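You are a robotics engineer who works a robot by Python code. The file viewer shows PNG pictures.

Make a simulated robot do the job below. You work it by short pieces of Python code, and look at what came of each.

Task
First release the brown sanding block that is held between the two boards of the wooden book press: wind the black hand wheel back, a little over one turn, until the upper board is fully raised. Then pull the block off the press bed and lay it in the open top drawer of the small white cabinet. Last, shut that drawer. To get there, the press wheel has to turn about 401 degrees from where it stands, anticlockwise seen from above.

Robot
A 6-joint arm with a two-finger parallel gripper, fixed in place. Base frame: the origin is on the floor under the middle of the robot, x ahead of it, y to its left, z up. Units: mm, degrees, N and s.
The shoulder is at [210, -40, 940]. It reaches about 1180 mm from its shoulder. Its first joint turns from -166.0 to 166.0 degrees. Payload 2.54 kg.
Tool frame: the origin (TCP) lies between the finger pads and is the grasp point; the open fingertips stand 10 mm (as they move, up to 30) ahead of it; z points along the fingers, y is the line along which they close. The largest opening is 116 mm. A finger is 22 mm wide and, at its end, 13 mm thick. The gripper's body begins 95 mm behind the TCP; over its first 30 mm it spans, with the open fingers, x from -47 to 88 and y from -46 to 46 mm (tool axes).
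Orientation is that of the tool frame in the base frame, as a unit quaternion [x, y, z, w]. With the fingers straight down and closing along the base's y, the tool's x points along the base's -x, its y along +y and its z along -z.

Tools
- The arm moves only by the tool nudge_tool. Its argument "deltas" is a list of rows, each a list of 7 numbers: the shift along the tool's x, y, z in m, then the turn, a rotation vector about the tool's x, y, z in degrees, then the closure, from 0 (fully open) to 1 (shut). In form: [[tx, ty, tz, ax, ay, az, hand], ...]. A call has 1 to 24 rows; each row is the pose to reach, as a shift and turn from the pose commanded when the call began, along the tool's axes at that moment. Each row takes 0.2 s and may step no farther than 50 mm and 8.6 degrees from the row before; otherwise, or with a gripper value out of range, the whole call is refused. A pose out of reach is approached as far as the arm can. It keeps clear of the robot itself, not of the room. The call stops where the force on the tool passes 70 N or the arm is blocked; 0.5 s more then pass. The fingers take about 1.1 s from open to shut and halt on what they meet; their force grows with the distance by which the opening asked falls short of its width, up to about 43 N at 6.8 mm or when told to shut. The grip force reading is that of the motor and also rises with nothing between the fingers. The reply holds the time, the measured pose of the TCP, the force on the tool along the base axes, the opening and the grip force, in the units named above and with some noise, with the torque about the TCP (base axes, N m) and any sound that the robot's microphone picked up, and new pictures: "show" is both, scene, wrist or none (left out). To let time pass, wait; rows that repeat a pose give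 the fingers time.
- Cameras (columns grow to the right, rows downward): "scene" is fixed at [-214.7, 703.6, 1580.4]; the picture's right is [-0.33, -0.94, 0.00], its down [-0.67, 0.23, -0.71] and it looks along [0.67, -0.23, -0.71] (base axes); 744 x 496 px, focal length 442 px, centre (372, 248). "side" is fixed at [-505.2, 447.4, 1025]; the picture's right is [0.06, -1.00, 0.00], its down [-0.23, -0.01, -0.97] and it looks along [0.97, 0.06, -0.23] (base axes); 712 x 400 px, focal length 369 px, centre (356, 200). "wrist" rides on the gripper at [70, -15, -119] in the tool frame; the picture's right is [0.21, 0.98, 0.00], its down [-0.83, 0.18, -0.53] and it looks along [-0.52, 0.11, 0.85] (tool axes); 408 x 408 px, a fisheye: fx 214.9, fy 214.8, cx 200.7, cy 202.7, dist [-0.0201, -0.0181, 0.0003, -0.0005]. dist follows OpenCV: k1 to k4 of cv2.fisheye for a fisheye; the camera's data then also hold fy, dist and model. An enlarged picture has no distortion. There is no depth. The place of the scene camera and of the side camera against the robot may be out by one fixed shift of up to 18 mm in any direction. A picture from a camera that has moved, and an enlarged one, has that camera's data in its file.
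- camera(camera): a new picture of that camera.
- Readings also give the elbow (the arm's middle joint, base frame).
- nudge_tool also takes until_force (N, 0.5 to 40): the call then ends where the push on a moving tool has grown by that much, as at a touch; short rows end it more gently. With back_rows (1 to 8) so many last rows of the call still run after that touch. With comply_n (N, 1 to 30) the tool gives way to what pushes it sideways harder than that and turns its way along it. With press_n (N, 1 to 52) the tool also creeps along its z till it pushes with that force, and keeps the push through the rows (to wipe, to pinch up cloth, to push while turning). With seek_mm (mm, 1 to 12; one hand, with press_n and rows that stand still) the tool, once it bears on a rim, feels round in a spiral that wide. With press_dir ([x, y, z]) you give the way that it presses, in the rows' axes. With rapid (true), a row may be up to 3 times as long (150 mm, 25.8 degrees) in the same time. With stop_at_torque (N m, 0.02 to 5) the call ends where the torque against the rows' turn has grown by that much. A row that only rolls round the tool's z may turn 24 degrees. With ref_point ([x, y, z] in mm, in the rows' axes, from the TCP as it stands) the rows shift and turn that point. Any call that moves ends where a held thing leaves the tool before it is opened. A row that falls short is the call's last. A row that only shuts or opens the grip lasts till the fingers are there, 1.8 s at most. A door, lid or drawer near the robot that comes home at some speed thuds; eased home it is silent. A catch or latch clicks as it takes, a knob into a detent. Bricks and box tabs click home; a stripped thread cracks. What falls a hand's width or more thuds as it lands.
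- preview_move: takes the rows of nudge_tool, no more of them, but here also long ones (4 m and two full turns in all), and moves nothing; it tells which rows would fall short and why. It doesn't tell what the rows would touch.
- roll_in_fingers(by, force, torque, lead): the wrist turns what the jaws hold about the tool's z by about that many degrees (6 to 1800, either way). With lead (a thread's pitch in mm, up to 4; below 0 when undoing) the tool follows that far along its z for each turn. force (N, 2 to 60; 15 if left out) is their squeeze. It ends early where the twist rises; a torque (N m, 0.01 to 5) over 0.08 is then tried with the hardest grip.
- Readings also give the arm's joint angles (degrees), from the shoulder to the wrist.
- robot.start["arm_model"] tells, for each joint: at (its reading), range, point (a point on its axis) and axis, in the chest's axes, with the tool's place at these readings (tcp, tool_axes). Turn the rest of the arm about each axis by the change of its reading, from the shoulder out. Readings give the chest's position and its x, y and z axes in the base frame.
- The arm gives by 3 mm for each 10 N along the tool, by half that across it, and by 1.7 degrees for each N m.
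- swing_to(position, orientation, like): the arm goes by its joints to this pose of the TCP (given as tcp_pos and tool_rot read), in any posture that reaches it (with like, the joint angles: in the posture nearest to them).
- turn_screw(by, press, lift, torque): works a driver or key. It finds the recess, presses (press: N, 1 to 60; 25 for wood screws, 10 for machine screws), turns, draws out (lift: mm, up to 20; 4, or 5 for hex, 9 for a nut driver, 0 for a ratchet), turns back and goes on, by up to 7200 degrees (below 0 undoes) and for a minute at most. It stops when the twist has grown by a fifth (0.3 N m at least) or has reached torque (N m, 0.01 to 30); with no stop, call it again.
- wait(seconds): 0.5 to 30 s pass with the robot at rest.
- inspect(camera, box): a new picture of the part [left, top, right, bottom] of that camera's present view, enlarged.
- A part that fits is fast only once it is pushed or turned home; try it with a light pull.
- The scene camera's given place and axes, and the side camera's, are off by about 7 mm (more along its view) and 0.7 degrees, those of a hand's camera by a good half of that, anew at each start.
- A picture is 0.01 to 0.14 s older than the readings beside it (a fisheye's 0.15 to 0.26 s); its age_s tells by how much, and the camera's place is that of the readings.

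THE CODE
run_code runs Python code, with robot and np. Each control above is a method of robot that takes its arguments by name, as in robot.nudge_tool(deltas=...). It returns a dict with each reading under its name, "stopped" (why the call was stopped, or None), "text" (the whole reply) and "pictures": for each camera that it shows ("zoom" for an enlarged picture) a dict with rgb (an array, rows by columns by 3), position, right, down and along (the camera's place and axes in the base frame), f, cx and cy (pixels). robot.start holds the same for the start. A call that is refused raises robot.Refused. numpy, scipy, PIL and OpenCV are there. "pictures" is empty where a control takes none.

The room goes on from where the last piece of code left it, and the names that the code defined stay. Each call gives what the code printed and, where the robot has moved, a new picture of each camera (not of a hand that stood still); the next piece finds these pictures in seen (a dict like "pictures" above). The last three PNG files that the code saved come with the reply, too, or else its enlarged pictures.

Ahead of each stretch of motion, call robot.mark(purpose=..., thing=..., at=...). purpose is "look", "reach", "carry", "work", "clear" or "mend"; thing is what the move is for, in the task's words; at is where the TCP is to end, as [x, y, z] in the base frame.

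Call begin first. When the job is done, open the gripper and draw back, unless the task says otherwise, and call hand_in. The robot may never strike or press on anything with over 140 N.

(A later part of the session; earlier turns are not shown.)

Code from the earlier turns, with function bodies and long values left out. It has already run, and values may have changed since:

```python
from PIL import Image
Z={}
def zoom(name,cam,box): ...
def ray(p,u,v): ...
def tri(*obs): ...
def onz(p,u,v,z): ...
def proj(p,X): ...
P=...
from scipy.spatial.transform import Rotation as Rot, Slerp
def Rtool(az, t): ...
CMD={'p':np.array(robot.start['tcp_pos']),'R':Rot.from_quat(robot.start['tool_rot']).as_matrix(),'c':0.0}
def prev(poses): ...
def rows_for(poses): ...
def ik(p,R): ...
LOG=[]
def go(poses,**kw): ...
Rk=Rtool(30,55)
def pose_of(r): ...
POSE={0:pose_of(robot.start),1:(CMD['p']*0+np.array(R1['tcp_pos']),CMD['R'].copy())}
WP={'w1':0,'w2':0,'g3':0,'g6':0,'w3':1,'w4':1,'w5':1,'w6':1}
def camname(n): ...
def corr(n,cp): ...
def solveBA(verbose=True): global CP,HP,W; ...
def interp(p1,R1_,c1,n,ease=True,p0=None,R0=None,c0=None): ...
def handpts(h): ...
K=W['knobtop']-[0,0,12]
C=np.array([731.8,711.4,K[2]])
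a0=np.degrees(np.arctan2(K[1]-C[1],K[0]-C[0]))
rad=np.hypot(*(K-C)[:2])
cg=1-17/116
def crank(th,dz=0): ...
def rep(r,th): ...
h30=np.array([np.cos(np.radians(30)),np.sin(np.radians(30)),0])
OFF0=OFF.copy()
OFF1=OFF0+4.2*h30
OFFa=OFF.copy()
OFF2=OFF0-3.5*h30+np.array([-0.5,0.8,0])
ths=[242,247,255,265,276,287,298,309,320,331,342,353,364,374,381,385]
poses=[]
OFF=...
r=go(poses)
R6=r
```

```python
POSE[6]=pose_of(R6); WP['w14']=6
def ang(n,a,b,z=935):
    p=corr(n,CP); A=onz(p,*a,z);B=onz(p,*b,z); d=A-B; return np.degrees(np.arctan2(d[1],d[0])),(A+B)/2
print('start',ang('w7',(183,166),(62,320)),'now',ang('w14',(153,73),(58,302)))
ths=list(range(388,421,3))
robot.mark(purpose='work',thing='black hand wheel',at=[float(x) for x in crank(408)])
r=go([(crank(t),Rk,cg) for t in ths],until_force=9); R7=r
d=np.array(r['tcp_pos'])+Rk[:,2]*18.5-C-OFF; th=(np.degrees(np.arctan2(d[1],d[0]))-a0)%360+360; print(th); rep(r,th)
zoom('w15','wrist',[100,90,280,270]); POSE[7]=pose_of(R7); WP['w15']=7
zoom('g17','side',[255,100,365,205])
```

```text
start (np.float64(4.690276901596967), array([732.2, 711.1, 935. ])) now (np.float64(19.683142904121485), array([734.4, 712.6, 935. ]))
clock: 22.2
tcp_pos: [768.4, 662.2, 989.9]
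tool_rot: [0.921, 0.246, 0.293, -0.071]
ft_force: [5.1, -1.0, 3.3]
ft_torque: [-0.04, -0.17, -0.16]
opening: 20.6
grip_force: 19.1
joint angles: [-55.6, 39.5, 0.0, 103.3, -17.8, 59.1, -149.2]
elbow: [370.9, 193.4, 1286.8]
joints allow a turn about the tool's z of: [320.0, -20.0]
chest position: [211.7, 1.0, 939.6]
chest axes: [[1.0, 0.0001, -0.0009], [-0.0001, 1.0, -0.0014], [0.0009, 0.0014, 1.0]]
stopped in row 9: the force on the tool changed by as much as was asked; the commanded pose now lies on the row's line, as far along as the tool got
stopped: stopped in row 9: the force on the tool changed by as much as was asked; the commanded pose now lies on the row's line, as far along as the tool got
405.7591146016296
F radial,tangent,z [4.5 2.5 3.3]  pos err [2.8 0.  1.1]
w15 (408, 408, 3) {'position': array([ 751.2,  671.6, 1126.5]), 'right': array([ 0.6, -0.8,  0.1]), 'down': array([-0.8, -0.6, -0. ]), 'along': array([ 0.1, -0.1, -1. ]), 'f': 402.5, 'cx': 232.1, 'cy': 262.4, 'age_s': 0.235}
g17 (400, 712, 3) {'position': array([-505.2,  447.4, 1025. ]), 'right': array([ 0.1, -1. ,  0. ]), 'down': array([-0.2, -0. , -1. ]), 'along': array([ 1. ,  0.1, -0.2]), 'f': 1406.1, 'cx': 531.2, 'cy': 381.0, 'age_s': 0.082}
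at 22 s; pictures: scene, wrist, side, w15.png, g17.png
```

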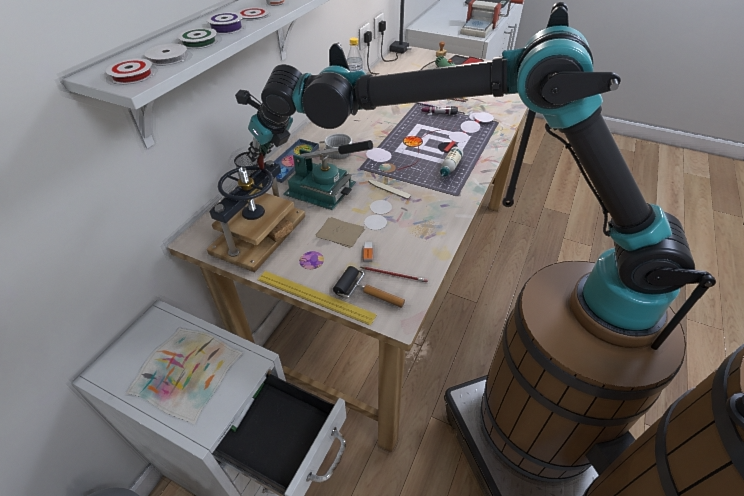

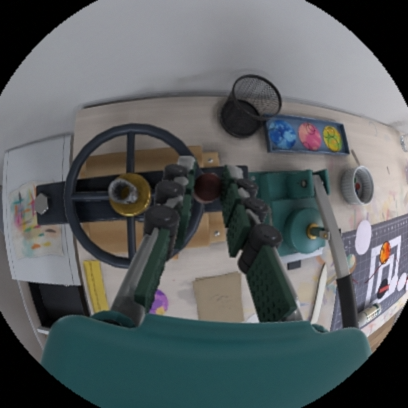

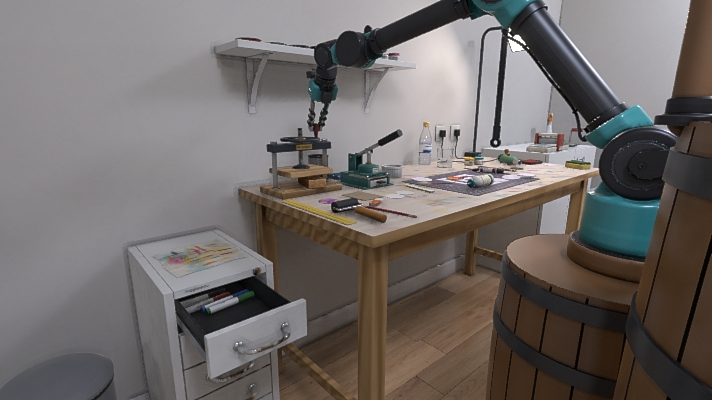

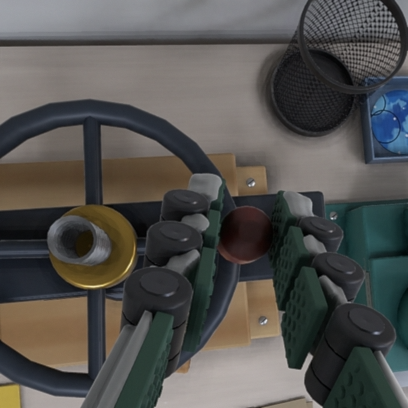

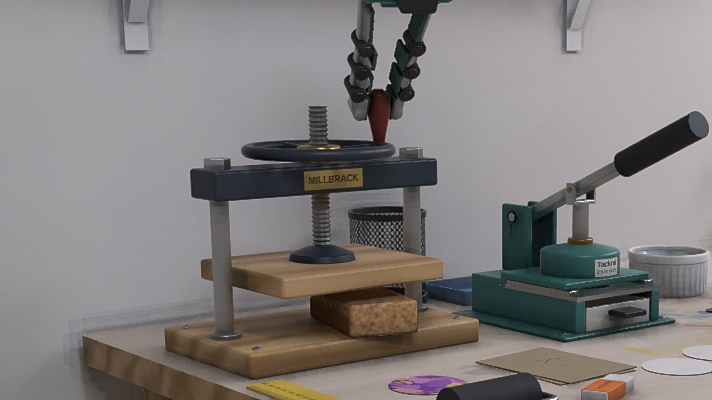

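```python
print('now',ang('w15',(92,121),(97,370)))
zoom('w16','wrist',[95,115,185,275]); WP['w16']=7
```

```text
now (np.float64(41.93356932960884), array([734.5, 710.3, 935. ]))
w16 (408, 408, 3) {'position': array([ 751.2,  671.6, 1126.5]), 'right': array([ 0.6, -0.8,  0.1]), 'down': array([-0.8, -0.6, -0. ]), 'along': array([ 0.1, -0.1, -1. ]), 'f': 469.1, 'cx': 357.2, 'cy': 225.8, 'age_s': 0.235}
at 22 s; pictures: w16.png
```

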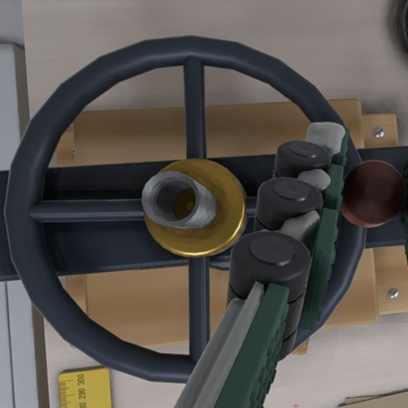

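```python
CMD['R']=Rk.copy(); CMD['p']=crank(405.8)
robot.mark(purpose='work',thing='black hand wheel',at=[float(x) for x in crank(412.5)])
er=np.array([np.cos(np.radians(-36)),np.sin(np.radians(-36)),0])
r=go([(crank(t)+er*0.7,Rk,cg) for t in (408,410.5,412.5)]); rep(r,412.5); R8=r
zoom('w17','wrist',[95,115,185,275]); WP['w17']=8; POSE[8]=pose_of(r)
```

```text
clock: 23.0
tcp_pos: [771.1, 665.6, 990.0]
tool_rot: [0.921, 0.249, 0.292, -0.074]
ft_force: [-0.3, -9.9, 0.5]
ft_torque: [-0.21, -0.04, 0.07]
opening: 20.7
grip_force: 19.5
joint angles: [-55.4, 40.1, 0.0, 102.9, -17.1, 58.9, -150.1]
elbow: [372.3, 194.5, 1280.6]
joints allow a turn about the tool's z of: [320.0, -20.0]
chest position: [211.6, 0.3, 939.6]
chest axes: [[1.0, -0.0001, -0.0008], [0.0001, 1.0, -0.0009], [0.0008, 0.0009, 1.0]]
stopped: None
F radial,tangent,z [ 5.2 -8.4  0.5]  pos err [ 2.8 -3.3  1.2]
w17 (408, 408, 3) {'position': array([ 754.9,  675. , 1128. ]), 'right': array([ 0.6, -0.8,  0.1]), 'down': array([-0.8, -0.6, -0. ]), 'along': array([ 0.1, -0.1, -1. ]), 'f': 469.1, 'cx': 357.2, 'cy': 225.8, 'age_s': 0.233}
at 23 s; pictures: scene, wrist, side, w17.png
```

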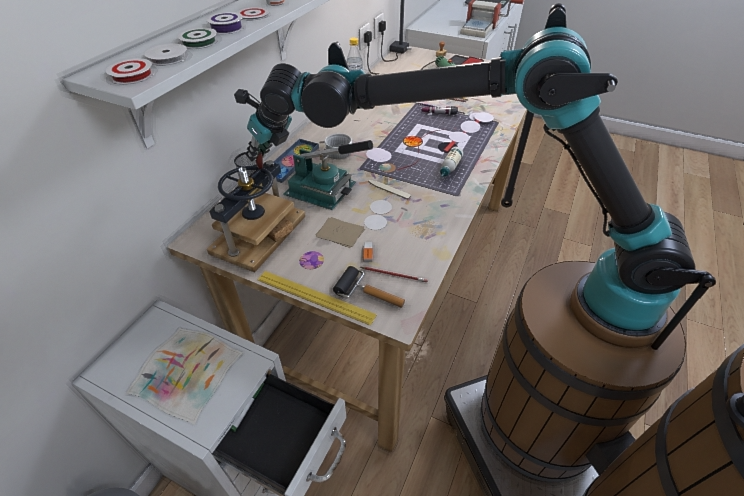

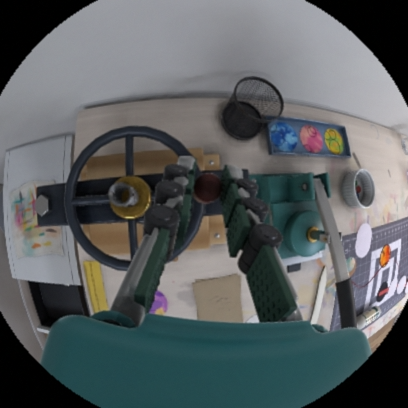

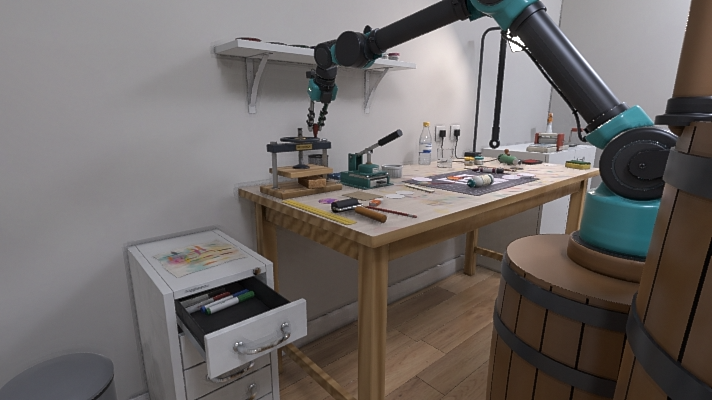

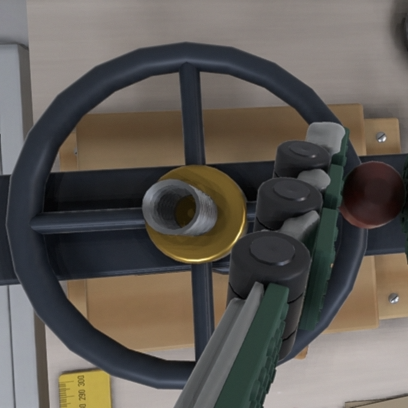

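```python
print(ang('w16',(194,60),(200,360)),ang('w17',(189,66),(206,370)))
print('beam',ang('w17',(10,174),(270,161),925))
zoom('s7','scene',[255,205,315,255])
zoom('d7','side',[285,162,345,198])
```

```text
(np.float64(41.92875390170078), array([733.5, 709.3, 935. ])) (np.float64(44.333079168181605), array([733.3, 711. , 935. ]))
beam (np.float64(134.7212514701421), array([733.8, 741.8, 925. ]))
s7 (496, 744, 3) {'position': array([-214.7,  703.6, 1580.4]), 'right': array([-0.3, -0.9,  0. ]), 'down': array([-0.7,  0.2, -0.7]), 'along': array([ 0.7, -0.2, -0.7]), 'f': 4386.3, 'cx': 1235.0, 'cy': 426.6, 'age_s': 0.107}
d7 (400, 712, 3) {'position': array([-505.2,  447.4, 1025. ]), 'right': array([ 0.1, -1. ,  0. ]), 'down': array([-0.2, -0. , -1. ]), 'along': array([ 1. ,  0.1, -0.2]), 'f': 4101.1, 'cx': 811.6, 'cy': 422.2, 'age_s': 0.114}
at 23 s; pictures: s7.png, d7.png
```

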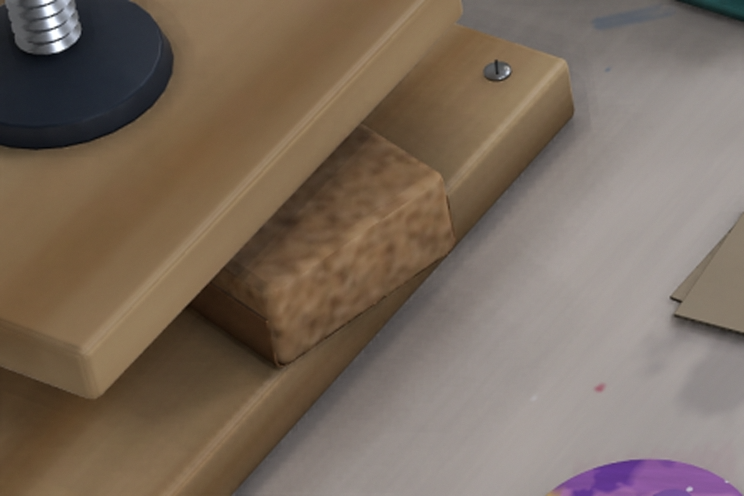

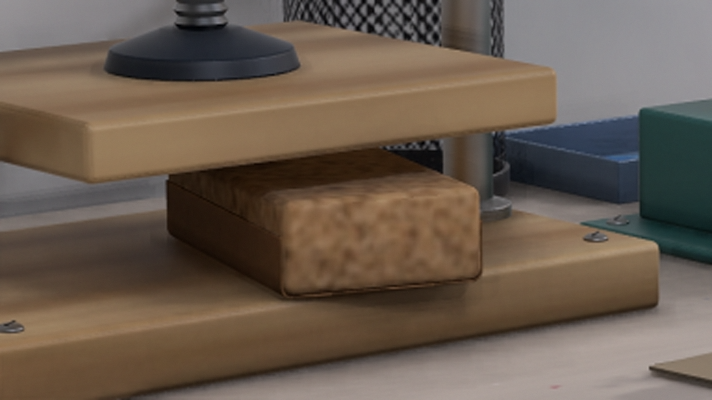

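```python
def ctri(*obs):
    return tri(*[(corr(n,CP),u,v) for n,u,v in obs])
def conz(n,u,v,z): return onz(corr(n,CP),u,v,z)
A=np.radians(45.2); en=-np.array([np.cos(A),np.sin(A),0]); eu=np.array([np.sin(A),-np.cos(A),0]); PC=np.array([731.8,711.4,0])
def un(X): X=np.array(X)-PC; return np.array([X@eu,X@en,X[2]])
B={'FLb':[('s7',282,366),('d7',285,298)],'FRb':[('s7',455,250),('d7',482,278)],'FLt':[('s7',266,286),('d7',283,201)],'FRt':[('s7',443,175),('d7',478,186)],
'upFLb':[('s7',95,399),('d7',90,184)],'upFLt':[('s7',85,352),('d7',87,125)],'upFRb':[('s7',463,22),('d7',556,123)],'bedFR':[('s7',568,62),('d7',658,243)],'screwFR':[('s7',497,70),('d7',596,237)]}
BB={}
for k,o in B.items():
    X,e=ctri(*o);BB[k]=X;print(k,X,un(X),e)
d=BB['FRb']-BB['FLb'];print('width',np.linalg.norm(d[:2]),np.degrees(np.arctan2(d[1],d[0]))+90)
zb=BB['FLb'][2]
X=conz('d7',168,236,zb);print('back left',X,un(X),np.linalg.norm(X-BB['FLb']),np.degrees(np.arctan2(*(X-BB['FLb'])[1::-1])))
for n,uv in(('w8',(206,372)),('w8',(133,364)),('w8',(213,333)),('w7',(187,382)),('w7',(146,377)),('w9',(342,347)),('w9',(301,342))):
    X=conz(n,*uv,807);print(n,X,un(X))
print('drawer')
for k,o in {'panelTopR_out':[('s2',590,170),('d2',537,125)],'panelTopR_in':[('s2',574,164),('d2',529,120)],'wallR_front':[('s2',557,188),('d2',497,131)],'wallR_back':[('s2',338,84),('d2',396,59)],'wallL_front':[('s2',394,471),('d2',262,219)],'cabFL':[('s2',136,346),('d2',173,103)],'cabFR':[('s2',351,40),('d2',428,27)],'green':[('s2',212,267),('d2',267,157)],'panelBotR':[('s2',597,227),('d2',541,219)],'hdlL':P['hdlL'],'hdlR':P['hdlR']}.items():
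    X,e=ctri(*o);BB[k]=X;print(k,X,un(X),e)
for k in('disc','penTip','tabc','rul3','shelfFL_top'): print(k,un(W[k]))
for k,o in {'rollerL':[('s5',347,287),('d5',275,157)],'rollerHandleEnd':[('s5',584,324),('d5',517,207)],'eraser':[('s5',457,130),('d5',484,119)]}.items():
    X,e=ctri(*o);BB[k]=X;print(k,X,un(X),e)
print('rollerR',un(conz('w6',163,215,780)),un(conz('w6',84,245,780)))
```

```text
FLb [664.1 673.7 780.6] [-21.5  74.4 780.6] [0.2, 0.2]
FRb [693.2 620.6 781.3] [ 36.6  91.6 781.3] [0.6, 0.6]
FLt [663.8 673.4 809.6] [-21.4  74.8 809.6] [0.3, 0.3]
FRt [691.5 620.8 809.7] [ 35.2  92.7 809.7] [0.2, 0.2]
upFLb [624.7 720.9 820.7] [-82.7  68.7 820.7] [0.1, 0.1]
upFLt [623.4 720.5 837.9] [-83.4  69.9 837.9] [0.2, 0.2]
upFRb [738.6 603.8 820.9] [ 80.7  71.6 820.9] [0.6, 0.6]
bedFR [762.  574.5 779.5] [117.9  75.9 779.5] [0.1, 0.1]
screwFR [763.8 594.4 780.7] [105.2  60.5 780.7] [0.2, 0.2]
width 60.52620841518029 28.734955499914946
back left [753.7 728.5 780.6] [  3.5 -27.6 780.6] 105.01991360506503 31.45177084039358
w8 [694.4 620.8 807. ] [ 37.3  90.6 807. ]
w8 [673.5 651.5 807. ] [  0.8  83.6 807. ]
w8 [711.9 631.2 807. ] [ 42.4  71.  807. ]
w7 [694.8 619.7 807. ] [ 38.4  91.1 807. ]
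w7 [673.4 651.8 807. ] [  0.6  83.4 807. ]
w9 [695.3 620.3 807. ] [ 38.3  90.4 807. ]
w9 [674.  652.3 807. ] [  0.6  82.7 807. ]
drawer
panelTopR_out [278.  611.  595.7] [-251.2  391.1  595.7] [0.0, 0.0]
panelTopR_in [286.1 619.9 595.5] [-251.8  379.   595.5] [0.4, 0.4]
wallR_front [271.6 639.8 594.1] [-276.1  375.   594.1] [4.2, 4.2]
wallR_back [398.  769.3 595.8] [-277.6  194.1  595.8] [4.8, 4.8]
wallL_front [131.5 779.2 595.5] [-473.7  374.9  595.5] [2.7, 2.7]
cabFL [248.6 912.8 619.2] [-484.8  197.5  619.2] [0.6, 0.6]
cabFR [418.7 748.2 619.1] [-248.1  194.5  619.1] [0.6, 0.6]
green [331.9 879.2 521.9] [-402.   162.7  521.9] [0.2, 0.2]
panelBotR [277.8 610.1 505.5] [-250.8  391.8  505.5] [0.3, 0.3]
hdlL [155.  729.1 551.7] [-421.8  393.9  551.7] [0.2, 0.2]
hdlR [233.1 651.  551.9] [-311.3  394.3  551.9] [0.2, 0.2]
disc [-20.  181.2 759.1]
penTip [  8.8 304.4 762.4]
tabc [-145.2  505.   759.5]
rul3 [-136.6   96.1  760.9]
shelfFL_top [-182.9  -30.7 1227.2]
rollerL [450.2 566.3 774.1] [-97.6 301.4 774.1] [0.6, 0.6]
rollerHandleEnd [376.2 431.5 769.7] [-55.1 449.2 769.7] [0.5, 0.5]
eraser [566.  451.5 769.8] [ 65.5 301.3 769.8] [1.1, 1.1]
rollerR [-22.7 296.1 780. ] [-90.3 297.2 780. ]
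at 23 s; pictures: none, as the robot has not moved
```

```python
from scipy.interpolate import CubicSpline
def UN(u,n,z): return PC+eu*u+en*n+np.array([0,0,z])
def spline(wps,n,ease=0.8):
    # wps: (p, az, t, closure); evenly paced with gentle start and end
    Pp=np.array([[*w[0],w[1],w[2],w[3]] for w in wps],float)
    s=np.concatenate([[0],np.cumsum(np.linalg.norm(np.diff(Pp[:,:3],axis=0),axis=1))])
    from scipy.interpolate import PchipInterpolator
    cs=CubicSpline(s,Pp[:,:3],bc_type='natural'); pc=PchipInterpolator(s,Pp[:,3:])
    out=[]
    for i in range(1,n+1):
        x=i/n; e=(ease*x*x*(3-2*x)+(1-ease)*x)*s[-1]; q=pc(e)
        out.append((cs(e),Rtool(q[0],q[1]),float(np.clip(q[2],0,1))))
    return out
BF=np.array([678.9,647.0,0]); hb=h30; lb=np.array([-hb[1],hb[0],0])
Rb=Rtool(30,45)
tip=BF+hb*12+[0,0,790.7]; G=tip-Rb[:,2]*28
pre=G-Rb[:,2]*42
cur=CMD['p'].copy()
wps=[(cur,30,55,1-36/116),(cur-Rk[:,2]*25,30,55,1-36/116),(cur-Rk[:,2]*52,30,55,1-40/116),(UN(25,105,1005),30,52,1-65/116),(UN(2,142,920),30,47,1-80/116),(pre,30,45,1-80/116)]
poses=spline(wps,16)
for p,R,c in poses: print(un(p),round(116*(1-c)),ik(p,R)[0])
r=prev(poses)
```

```text
[ 56.4   5.8 994.1] 36 [ -55.6   40.   120.   -23.1   39.3 -140.3]
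[  54.6   12.4 1003.7] 36 [ -55.9   38.9  119.3  -23.    39.8 -140.3]
[  52.4   21.  1018.2] 37 [ -56.1   37.4  118.7  -22.8   40.7 -140.4]
[  49.1   32.7 1032.9] 41 [ -56.6   35.5  117.5  -22.8   41.5 -140.3]
[  43.5   51.4 1036.8] 47 [ -57.3   32.8  113.8  -24.2   40.5 -138.3]
[  35.7   75.5 1027.8] 56 [ -58.5   29.7  107.8  -27.7   37.7 -133.9]
[  26.7  100.6 1009.2] 64 [ -59.9   27.1  101.4  -32.9   34.2 -127.4]
[ 18.1 120.9 986.6] 70 [ -61.3   25.5   95.9  -39.4   31.1 -119.6]
[ 10.7 134.4 962.7] 75 [ -62.5   25.    91.6  -47.6   28.4 -110.3]
[  5.1 141.  938.4] 79 [ -63.4   25.5   88.8  -56.2   26.4 -100.7]
[  1.3 141.7 914.9] 80 [-63.9  26.9  87.3 -63.7  25.2 -92.5]
[ -0.6 137.9 893.1] 80 [-64.1  28.7  86.8 -70.   24.4 -85.8]
[ -1.5 132.2 873.9] 80 [-64.1  30.7  86.9 -75.2  23.9 -80.4]
[ -1.8 126.4 858.2] 80 [-64.   32.4  87.2 -79.1  23.6 -76.3]
[ -1.9 121.8 846.7] 80 [-63.9  33.7  87.6 -81.7  23.4 -73.6]
[ -2.  119.2 840.2] 80 [-63.8  34.5  87.9 -83.1  23.4 -72.2]
every row is in reach
at 23 s; pictures: scene, wrist, side
```

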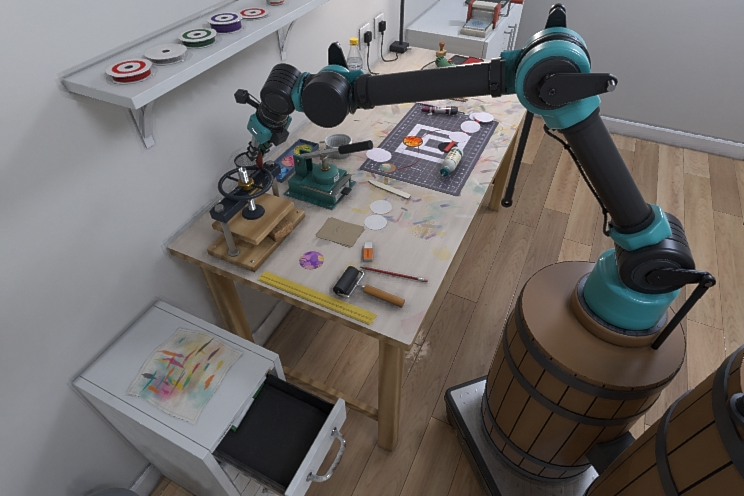

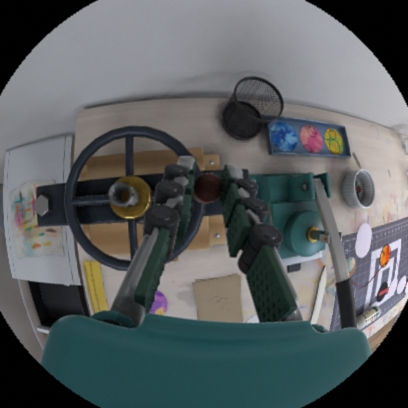

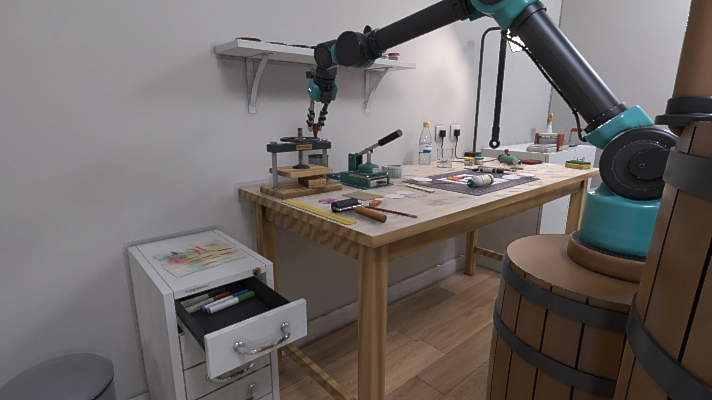

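```python
robot.mark(purpose='clear',thing='black hand wheel',at=[float(x) for x in cur-Rk[:,2]*52])
r=go([(cur,Rk,1-36/116)]+[])
robot.mark(purpose='reach',thing='brown sanding block',at=[float(x) for x in G])
r=go(poses); R9=r; POSE[9]=pose_of(r)
zoom('w18','wrist',[110,60,310,260]); WP['w18']=9
zoom('g18','side',[270,125,370,205])
zoom('g19','scene',[230,165,350,265])
```

```text
clock: 25.2
tcp_pos: [771.5, 665.5, 990.8]
tool_rot: [0.921, 0.249, 0.289, -0.073]
ft_force: [-0.1, -0.3, -0.1]
mean force: [-0.82, -0.09, -0.47]
ft_torque: [-0.03, 0.01, 0.03]
opening: 36.0
grip_force: 0.2
joint angles: [-55.3, 40.1, 0.0, 102.7, -16.9, 59.1, -150.2]
elbow: [372.3, 194.5, 1280.6]
joints allow a turn about the tool's z of: [320.0, -20.0]
chest position: [211.7, 1.1, 939.6]
chest axes: [[1.0, 0.0, -0.0008], [0.0, 1.0, -0.0016], [0.0008, 0.0016, 1.0]]
stopped: None
clock: 28.8
tcp_pos: [646.4, 627.9, 840.7]
tool_rot: [0.893, 0.238, 0.369, -0.098]
ft_force: [0.2, -1.1, -0.4]
ft_torque: [0.04, 0.0, -0.03]
opening: 79.6
grip_force: 0.1
joint angles: [-63.8, 36.9, 0.0, 135.1, -29.0, 54.1, -136.7]
elbow: [325.9, 201.1, 1293.7]
joints allow a turn about the tool's z of: [310.0, -30.0]
chest position: [211.6, 1.1, 939.7]
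chest axes: [[1.0, 0.0, -0.0007], [0.0, 1.0, -0.0016], [0.0007, 0.0016, 1.0]]
stopped: None
w18 (408, 408, 3) {'position': array([608.5, 623.5, 974.6]), 'right': array([ 0.6, -0.8,  0.2]), 'down': array([-0.7, -0.6, -0.2]), 'along': array([ 0.3,  0. , -1. ]), 'f': 324.2, 'cx': 180.0, 'cy': 303.3, 'age_s': 0.212}
g18 (400, 712, 3) {'position': array([-505.2,  447.4, 1025. ]), 'right': array([ 0.1, -1. ,  0. ]), 'down': array([-0.2, -0. , -1. ]), 'along': array([ 1. ,  0.1, -0.2]), 'f': 1845.5, 'cx': 536.0, 'cy': 375.0, 'age_s': 0.059}
g19 (496, 744, 3) {'position': array([-214.7,  703.6, 1580.4]), 'right': array([-0.3, -0.9,  0. ]), 'down': array([-0.7,  0.2, -0.7]), 'along': array([ 0.7, -0.2, -0.7]), 'f': 2193.1, 'cx': 778.7, 'cy': 411.7, 'age_s': 0.119}
at 29 s; pictures: scene, wrist, side, w18.png, g18.png, g19.png
```

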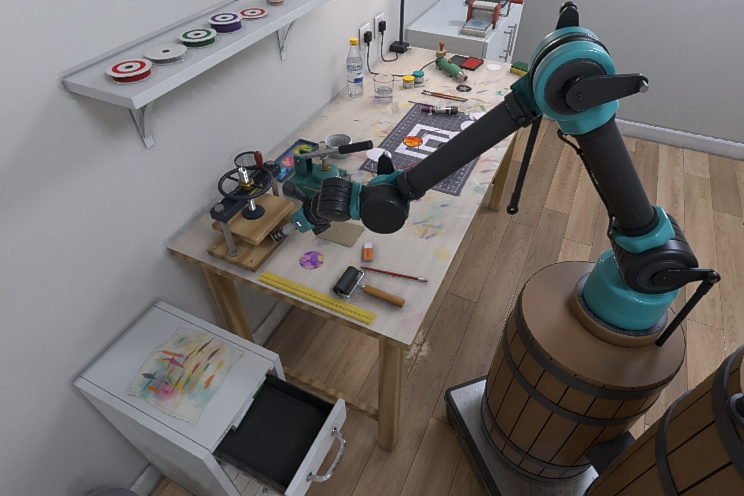

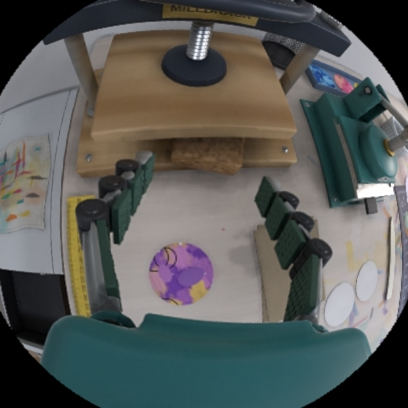

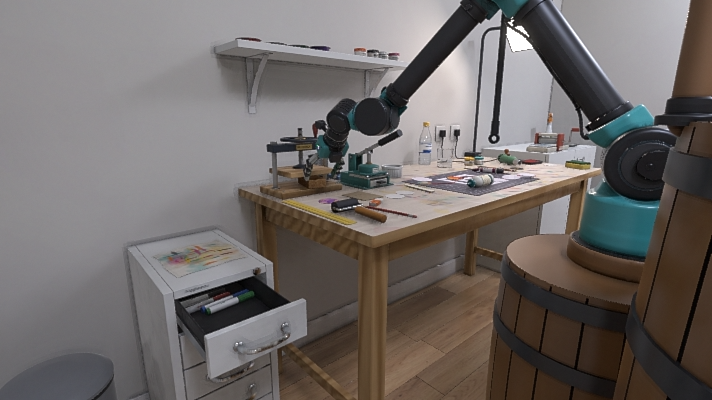

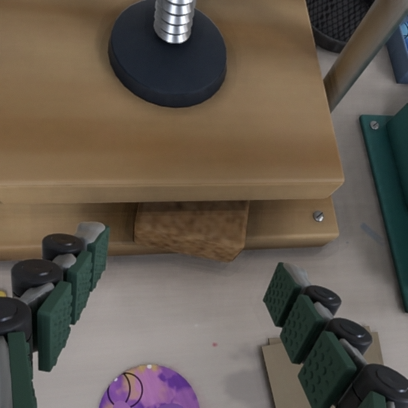

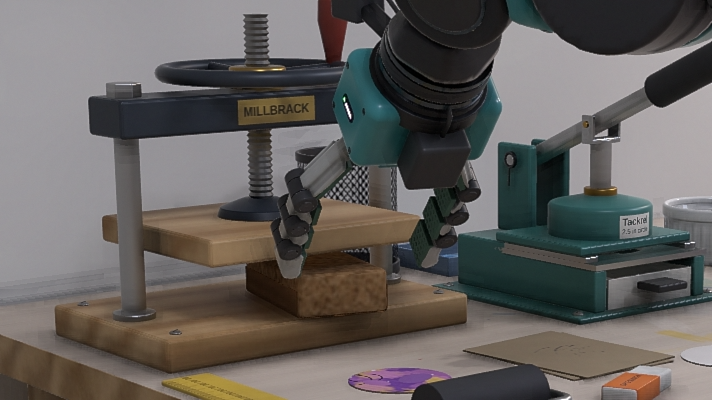

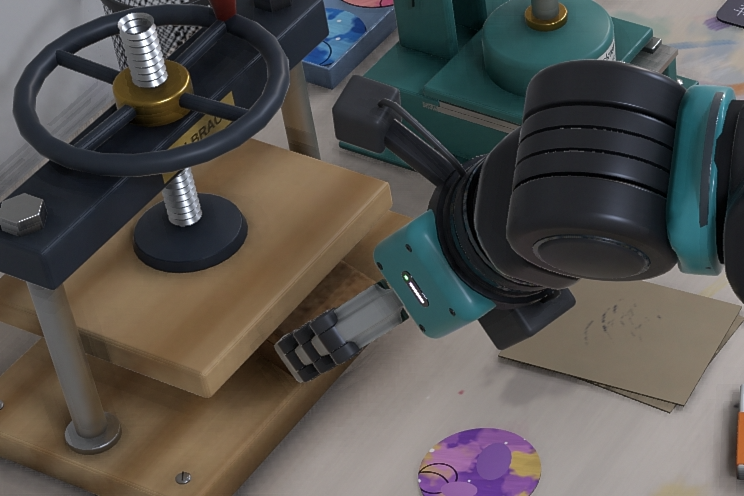

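```python
from PIL import ImageDraw
def overlay(n,pts,lines=(),sc=2,crop=None,name=None):
    im=Image.fromarray(Z[n]['rgb']); im=im.resize((im.width*sc,im.height*sc),Image.BICUBIC); d=ImageDraw.Draw(im); c=corr(n,CP)
    for X in pts:
        u,v=(proj(c,X)+0.0)*sc; d.ellipse([u-2,v-2,u+2,v+2],fill='red')
    for a,b in lines:
        d.line([*(proj(c,a)*sc),*(proj(c,b)*sc)],fill='cyan')
    if crop: im=im.crop([x*sc for x in crop])
    im.save((name or n)+'_o.png')
zoom('g20','side',[295,158,350,195]); zoom('g21','scene',[255,205,315,255]); zoom('w19','wrist',[125,115,305,235]); WP['w19']=9
p,R=POSE[9]
pts=[];lines=[]
for s in(-1,1):
    for x in(-11,11):
        for j in range(3): pts.append(p+R@[x,s*(39.8+13+0.6*j),-3.5-24*j])
        pts.append(p+R@[x,s*39.8,23.5])
for z in (780.6,809.6):
    cs=[BF+lb*30+[0,0,z],BF-lb*30+[0,0,z],BF-lb*30+hb*105+[0,0,z],BF+lb*30+hb*105+[0,0,z]]
    lines+=[(cs[i],cs[(i+1)%4]) for i in range(4)]
lines+=[(UN(-83,70,820.8),UN(81,70.5,820.8)),(UN(-118,76,779.5),UN(118,76,779.5))]
overlay('g20',pts,lines,1);overlay('g21',pts,lines,1);overlay('w19',pts,lines,2)
print(CMD['p'],p)
```

```text
g20 (400, 712, 3) {'position': array([-505.2,  447.4, 1025. ]), 'right': array([ 0.1, -1. ,  0. ]), 'down': array([-0.2, -0. , -1. ]), 'along': array([ 1. ,  0.1, -0.2]), 'f': 3990.3, 'cx': 718.2, 'cy': 454.1, 'age_s': 0.059}
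g21 (496, 744, 3) {'position': array([-214.7,  703.6, 1580.4]), 'right': array([-0.3, -0.9,  0. ]), 'down': array([-0.7,  0.2, -0.7]), 'along': array([ 0.7, -0.2, -0.7]), 'f': 4386.3, 'cx': 1235.0, 'cy': 426.6, 'age_s': 0.119}
w19 (408, 408, 3) {'position': array([608.5, 623.5, 974.6]), 'right': array([ 0.6, -0.8,  0.2]), 'down': array([-0.7, -0.6, -0.2]), 'along': array([ 0.3,  0. , -1. ]), 'f': 422.5, 'cx': 166.4, 'cy': 270.3, 'age_s': 0.212}
[646.4 628.3 840.2] [646.4 627.9 840.7]
at 29 s; pictures: g20_o.png, g21_o.png, w19_o.png
```

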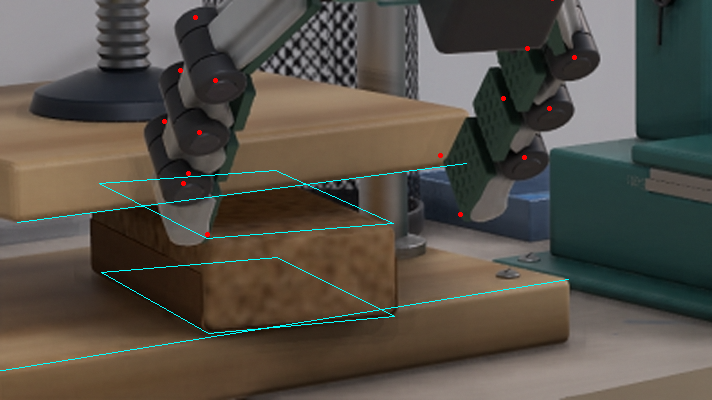

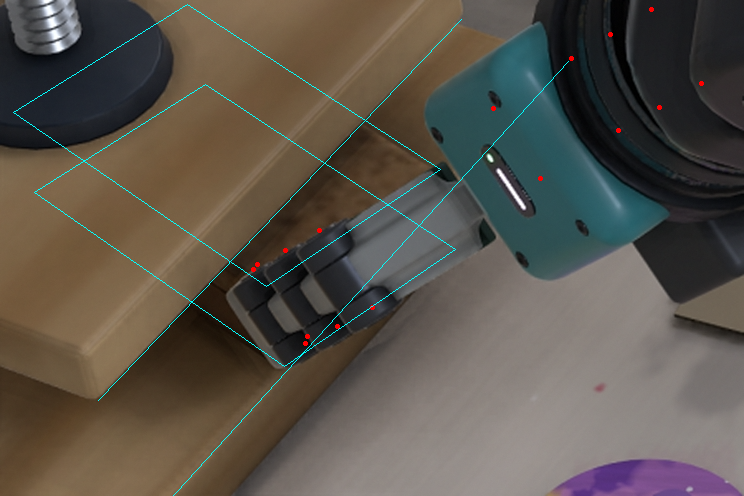

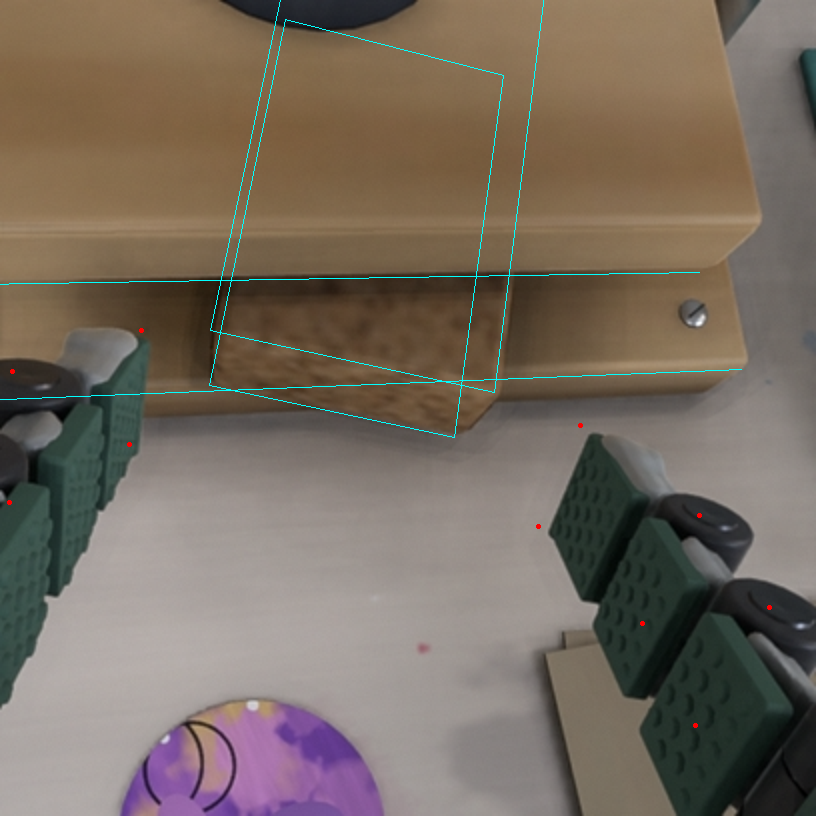

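```python
def go(poses,**kw):
    r=robot.nudge_tool(deltas=rows_for(poses),**kw)
    if r['stopped'] is None:
        CMD['p'],CMD['R'],CMD['c']=np.array(poses[-1][0],float),poses[-1][1],poses[-1][2]
    else:
        CMD['p'],CMD['R'],CMD['c']=np.array(r['tcp_pos']),Rot.from_quat(r['tool_rot']).as_matrix(),poses[-1][2]
    LOG.append(r); print(r['text']); print('stopped:',r['stopped'])
    return r
Rb=Rtool(30,40)
tip=BF+hb*12+[0,0,791.0]; G=tip-Rb[:,2]*27.5
c72=1-72/116
wps=[(CMD['p'],30,45,CMD['c']),(G-Rb[:,2]*22,30,40,c72),(G-Rb[:,2]*11,30,40,c72),(G,30,40,c72)]
robot.mark(purpose='reach',thing='brown sanding block',at=[float(x) for x in G])
r=go(spline(wps,7,0.5),until_force=7); R10=r; POSE[10]=pose_of(r); print(G)
zoom('g22','side',[290,158,345,195]); zoom('g23','scene',[255,205,315,255]); zoom('w20','wrist',[125,115,305,235]); WP['w20']=10
```

```text
clock: 31.1
tcp_pos: [669.4, 641.0, 809.2]
tool_rot: [0.876, 0.235, 0.407, -0.109]
ft_force: [0.0, -0.1, -0.7]
ft_torque: [0.02, 0.01, -0.04]
opening: 71.9
grip_force: 0.1
joint angles: [-63.1, 42.4, 0.0, 139.4, -33.0, 50.2, -134.6]
elbow: [345.4, 228.0, 1268.1]
joints allow a turn about the tool's z of: [300.0, -30.0]
chest position: [211.6, 1.1, 939.7]
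chest axes: [[1.0, 0.0, -0.0007], [0.0, 1.0, -0.0016], [0.0007, 0.0016, 1.0]]
stopped: None
[671.  642.5 808.7]
g22 (400, 712, 3) {'position': array([-505.2,  447.4, 1025. ]), 'right': array([ 0.1, -1. ,  0. ]), 'down': array([-0.2, -0. , -1. ]), 'along': array([ 1. ,  0.1, -0.2]), 'f': 3990.3, 'cx': 772.2, 'cy': 454.1, 'age_s': 0.077}
g23 (496, 744, 3) {'position': array([-214.7,  703.6, 1580.4]), 'right': array([-0.3, -0.9,  0. ]), 'down': array([-0.7,  0.2, -0.7]), 'along': array([ 0.7, -0.2, -0.7]), 'f': 4386.3, 'cx': 1235.0, 'cy': 426.6, 'age_s': 0.071}
w20 (408, 408, 3) {'position': array([622.8, 632. , 940.2]), 'right': array([ 0.6, -0.8,  0.2]), 'down': array([-0.7, -0.6, -0.3]), 'along': array([ 0.3,  0.1, -0.9]), 'f': 422.5, 'cx': 166.4, 'cy': 270.3, 'age_s': 0.23}
at 31 s; pictures: scene, wrist, side, g22.png, g23.png, w20.png
```

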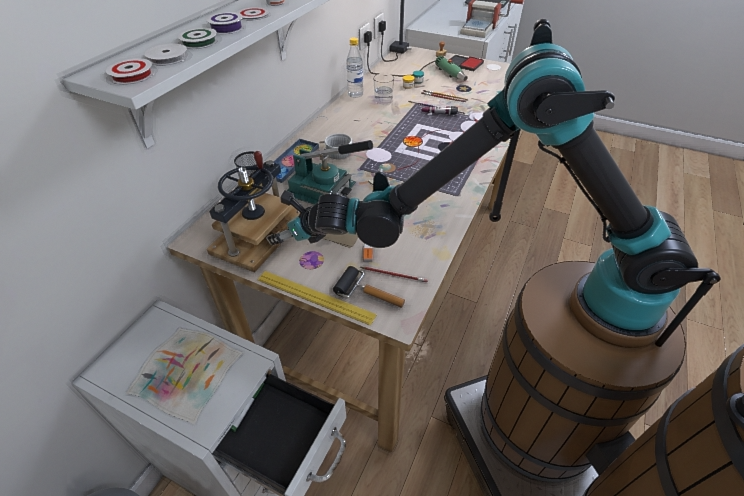

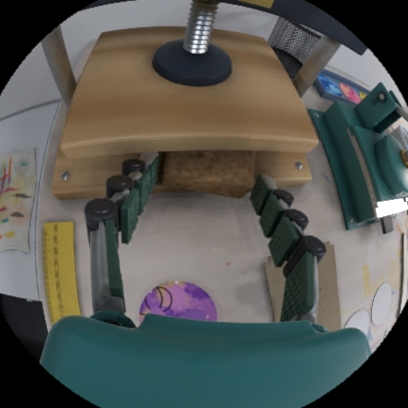

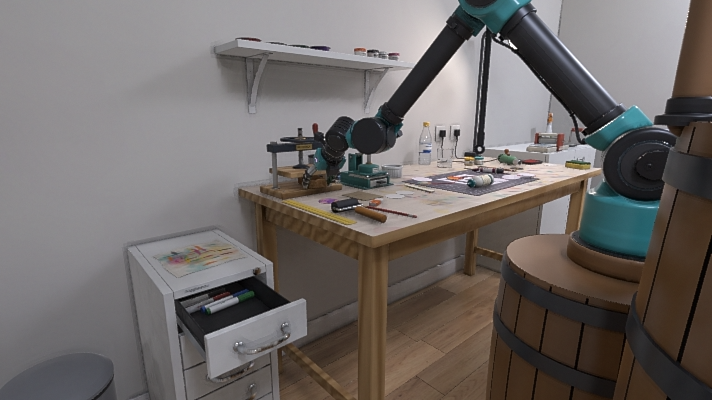

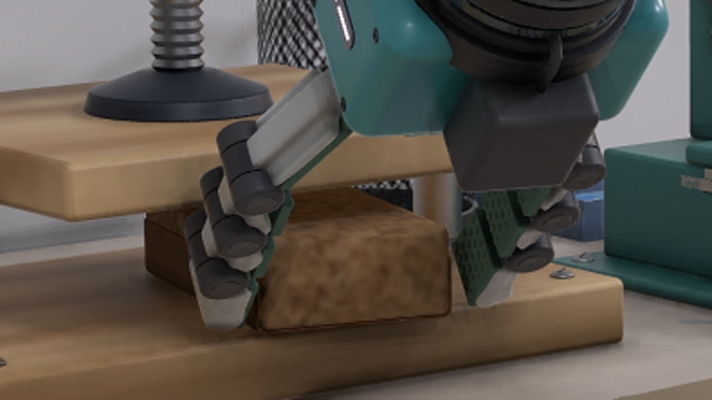

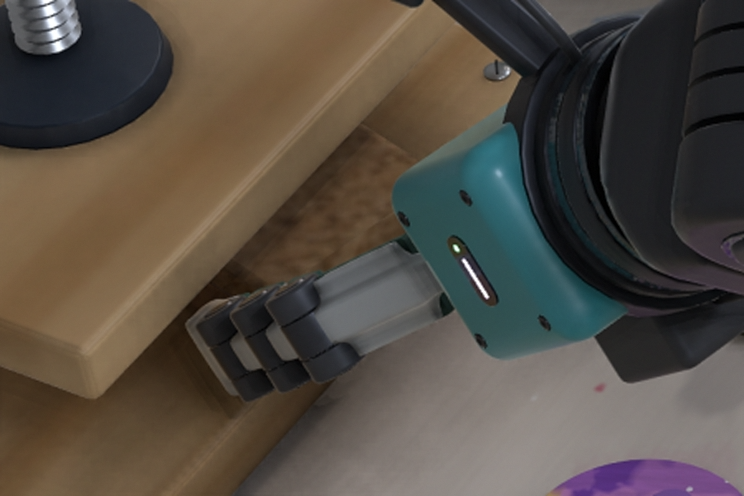

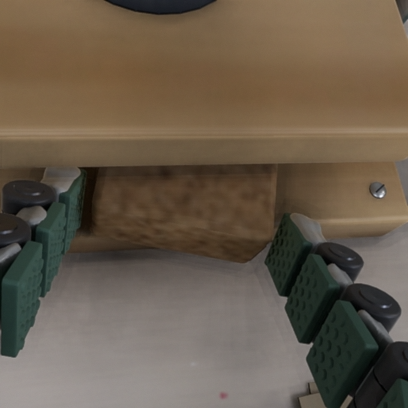

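```python
def blk(X): X=np.array(X); d=X-BF; return np.array([d@hb,d@lb,X[2]])
for k,o in {'Lkn3_low':[('g22',224,283),('g23',256,392)],'Lkn2_low':[('g22',243,243),('g23',296,381)],'Lkn1_low':[('g22',261,200),('g23',340,368)],'Lkn3_up':[('g23',222,306),('w20',24,189)],'Lkn2_up':[('g23',257,296),('w20',3,225)]}.items():
    X,e=ctri(*o); p,R=POSE[10]; print(k,blk(X),un(X),R.T@(X-p),e)
def on_lat(n,u,v,l):
    c,d=ray(corr(n,CP),u,v); s=(l-(c-BF)@lb)/(d@lb); return blk(c+s*d)
for nm,n,uv,l in(('Rpad up','w20',(286,213),-36),('Rpad low','w20',(265,263),-36),('Rpad up','g22',(450,245),-36),('Rpad low','g22',(468,305),-36),('blkFRtop','w20',(274,238),-30),('blkFRbot','w20',(245,263),-30),('Lpad low','g22',(242,328),36)):
    print(nm,n,on_lat(n,*uv,l))
print(conz('w20',274,238,808),blk(conz('w20',274,238,808)),blk(conz('w20',245,263,781)),blk(conz('w20',93,228,781)),un(conz('w20',30,167,821)))
```

```text
Lkn3_low [-20.1  50.2 800.7] [-45.9  89.2 800.7] [-12.2 -50.7  -1.3] [1.9, 1.9]
Lkn2_low [-38.5  49.9 815.8] [-50.4 107.  815.8] [-12.5 -50.3 -25.1] [1.5, 1.5]
Lkn1_low [-57.6  49.7 831.7] [-55.3 125.5 831.7] [-12.7 -50.2 -49.9] [0.7, 0.7]
Lkn3_up [ -5.   48.  819.1] [-39.8  75.2 819.1] [ 11.6 -48.4  -1.6] [0.9, 0.9]
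Lkn2_up [-21.4  47.2 831.8] [-43.3  91.3 831.8] [ 10.7 -47.6 -22.3] [0.5, 0.5]
Rpad up w20 [ 12.4 -36.  808.1]
Rpad low w20 [ -0.8 -36.  791.5]
Rpad up g22 [ 13.3 -36.  800.1]
Rpad low g22 [ -1.  -36.  783.8]
blkFRtop w20 [ -0.8 -30.  814.1]
blkFRbot w20 [ -0.3 -30.  786. ]
Lpad low g22 [  1.5  36.  782.5]
[697. 620. 808.] [  2.2 -32.4 808. ] [  1.7 -31.6 781. ] [  3.6  30.  781. ] [-37.9  68.2 821. ]
at 31 s; pictures: none, as the robot has not moved
```

```python
G2=G+hb*3.5+[0,0,0.5]
cb=1-48/116
robot.mark(purpose='reach',thing='brown sanding block',at=[float(x) for x in G2])
r=go([(G2,Rb,1-66/116),(G2,Rb,cb)]); R11=r; POSE[11]=pose_of(r)
zoom('g24','side',[290,158,345,195]); zoom('w21','wrist',[125,115,305,235]); WP['w21']=11
```

```text
clock: 31.9
tcp_pos: [672.6, 641.9, 810.2]
tool_rot: [0.875, 0.234, 0.408, -0.11]
ft_force: [-0.4, 0.3, 0.5]
ft_torque: [-0.01, -0.04, 0.02]
opening: 61.8
grip_force: 42.4
joint angles: [-63.0, 42.5, 0.0, 139.2, -33.0, 49.8, -134.6]
elbow: [347.8, 231.6, 1269.1]
joints allow a turn about the tool's z of: [300.0, -30.0]
chest position: [211.5, 1.1, 939.7]
chest axes: [[1.0, 0.0, -0.0007], [0.0, 1.0, -0.0016], [0.0007, 0.0016, 1.0]]
stopped: None
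g24 (400, 712, 3) {'position': array([-505.2,  447.4, 1025. ]), 'right': array([ 0.1, -1. ,  0. ]), 'down': array([-0.2, -0. , -1. ]), 'along': array([ 1. ,  0.1, -0.2]), 'f': 3990.3, 'cx': 772.2, 'cy': 454.1, 'age_s': 0.062}
w21 (408, 408, 3) {'position': array([625.9, 633.4, 940.2]), 'right': array([ 0.6, -0.8,  0.2]), 'down': array([-0.7, -0.6, -0.3]), 'along': array([ 0.3,  0.1, -0.9]), 'f': 422.5, 'cx': 166.4, 'cy': 270.3, 'age_s': 0.216}
at 32 s; pictures: scene, wrist, side, g24.png, w21.png
```

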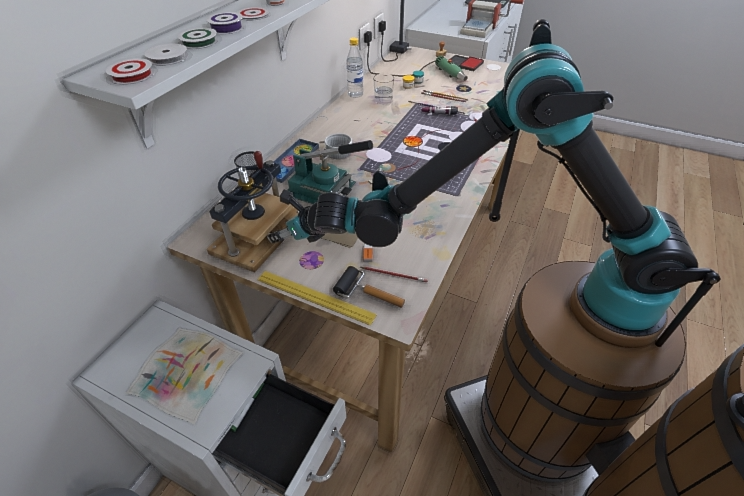

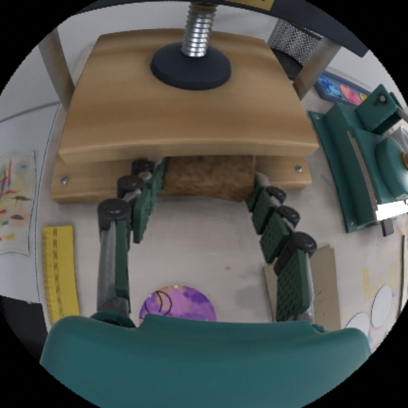

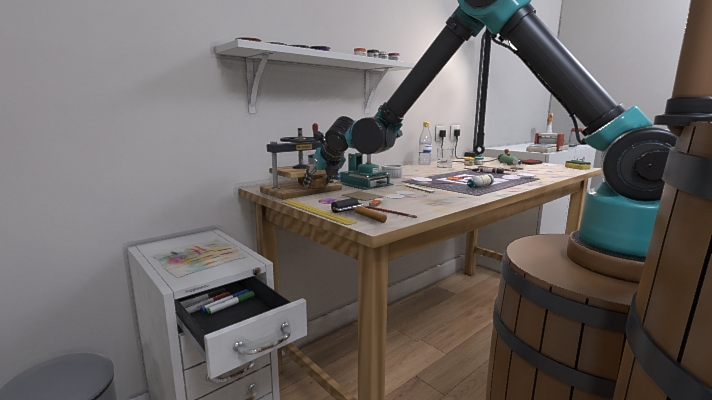

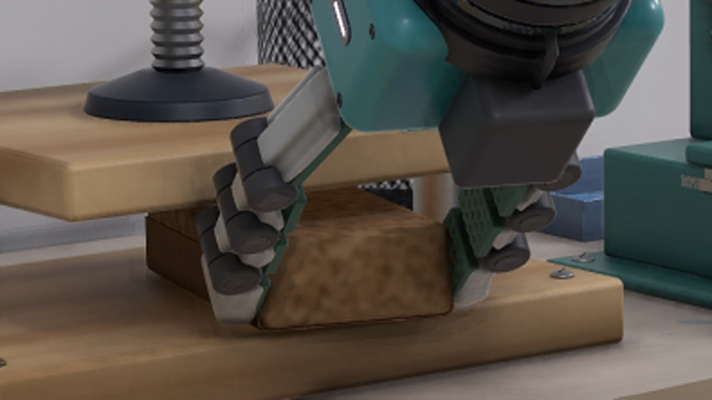

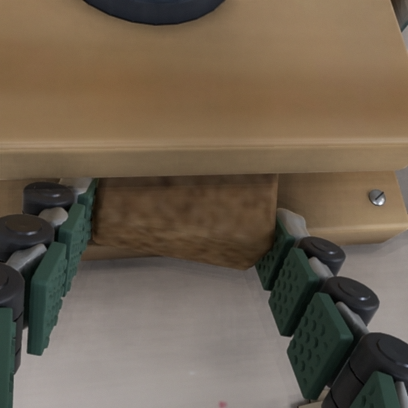

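```python
ds=[(3,0.5),(10,2),(22,4),(38,4.5),(55,4.5),(71,4.5),(83,4.5),(90,4.5)]
robot.mark(purpose='work',thing='brown sanding block',at=[float(x) for x in G2-hb*90+[0,0,4.5]])
r=go([(G2-hb*d+[0,0,z],Rb,cb) for d,z in ds]); R12=r; POSE[12]=pose_of(r)
zoom('g25','side',[285,158,355,203]); zoom('w22','wrist',[115,65,305,235]); WP['w22']=12
zoom('g26','scene',[255,205,345,270])
```

```text
clock: 33.9
tcp_pos: [594.6, 599.6, 813.9]
tool_rot: [0.876, 0.234, 0.408, -0.111]
ft_force: [0.0, 0.2, -1.0]
ft_torque: [-0.03, 0.02, 0.0]
opening: 61.8
grip_force: 43.1
joint angles: [-67.8, 36.2, 0.0, 145.6, -36.1, 52.6, -129.5]
elbow: [307.9, 202.4, 1300.3]
joints allow a turn about the tool's z of: [300.0, -40.0]
chest position: [211.5, 1.0, 939.7]
chest axes: [[1.0, 0.0, -0.0007], [0.0, 1.0, -0.0015], [0.0007, 0.0015, 1.0]]
stopped: None
g25 (400, 712, 3) {'position': array([-505.2,  447.4, 1025. ]), 'right': array([ 0.1, -1. ,  0. ]), 'down': array([-0.2, -0. , -1. ]), 'along': array([ 1. ,  0.1, -0.2]), 'f': 3280.9, 'cx': 676.0, 'cy': 373.3, 'age_s': 0.103}
w22 (408, 408, 3) {'position': array([547. , 589.9, 944.3]), 'right': array([ 0.6, -0.8,  0.2]), 'down': array([-0.7, -0.6, -0.3]), 'along': array([ 0.3,  0.1, -0.9]), 'f': 351.5, 'cx': 179.4, 'cy': 325.4, 'age_s': 0.223}
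g26 (496, 744, 3) {'position': array([-214.7,  703.6, 1580.4]), 'right': array([-0.3, -0.9,  0. ]), 'down': array([-0.7,  0.2, -0.7]), 'along': array([ 0.7, -0.2, -0.7]), 'f': 3374.0, 'cx': 921.4, 'cy': 328.1, 'age_s': 0.097}
at 34 s; pictures: scene, wrist, side, g25.png, w22.png, g26.png
```

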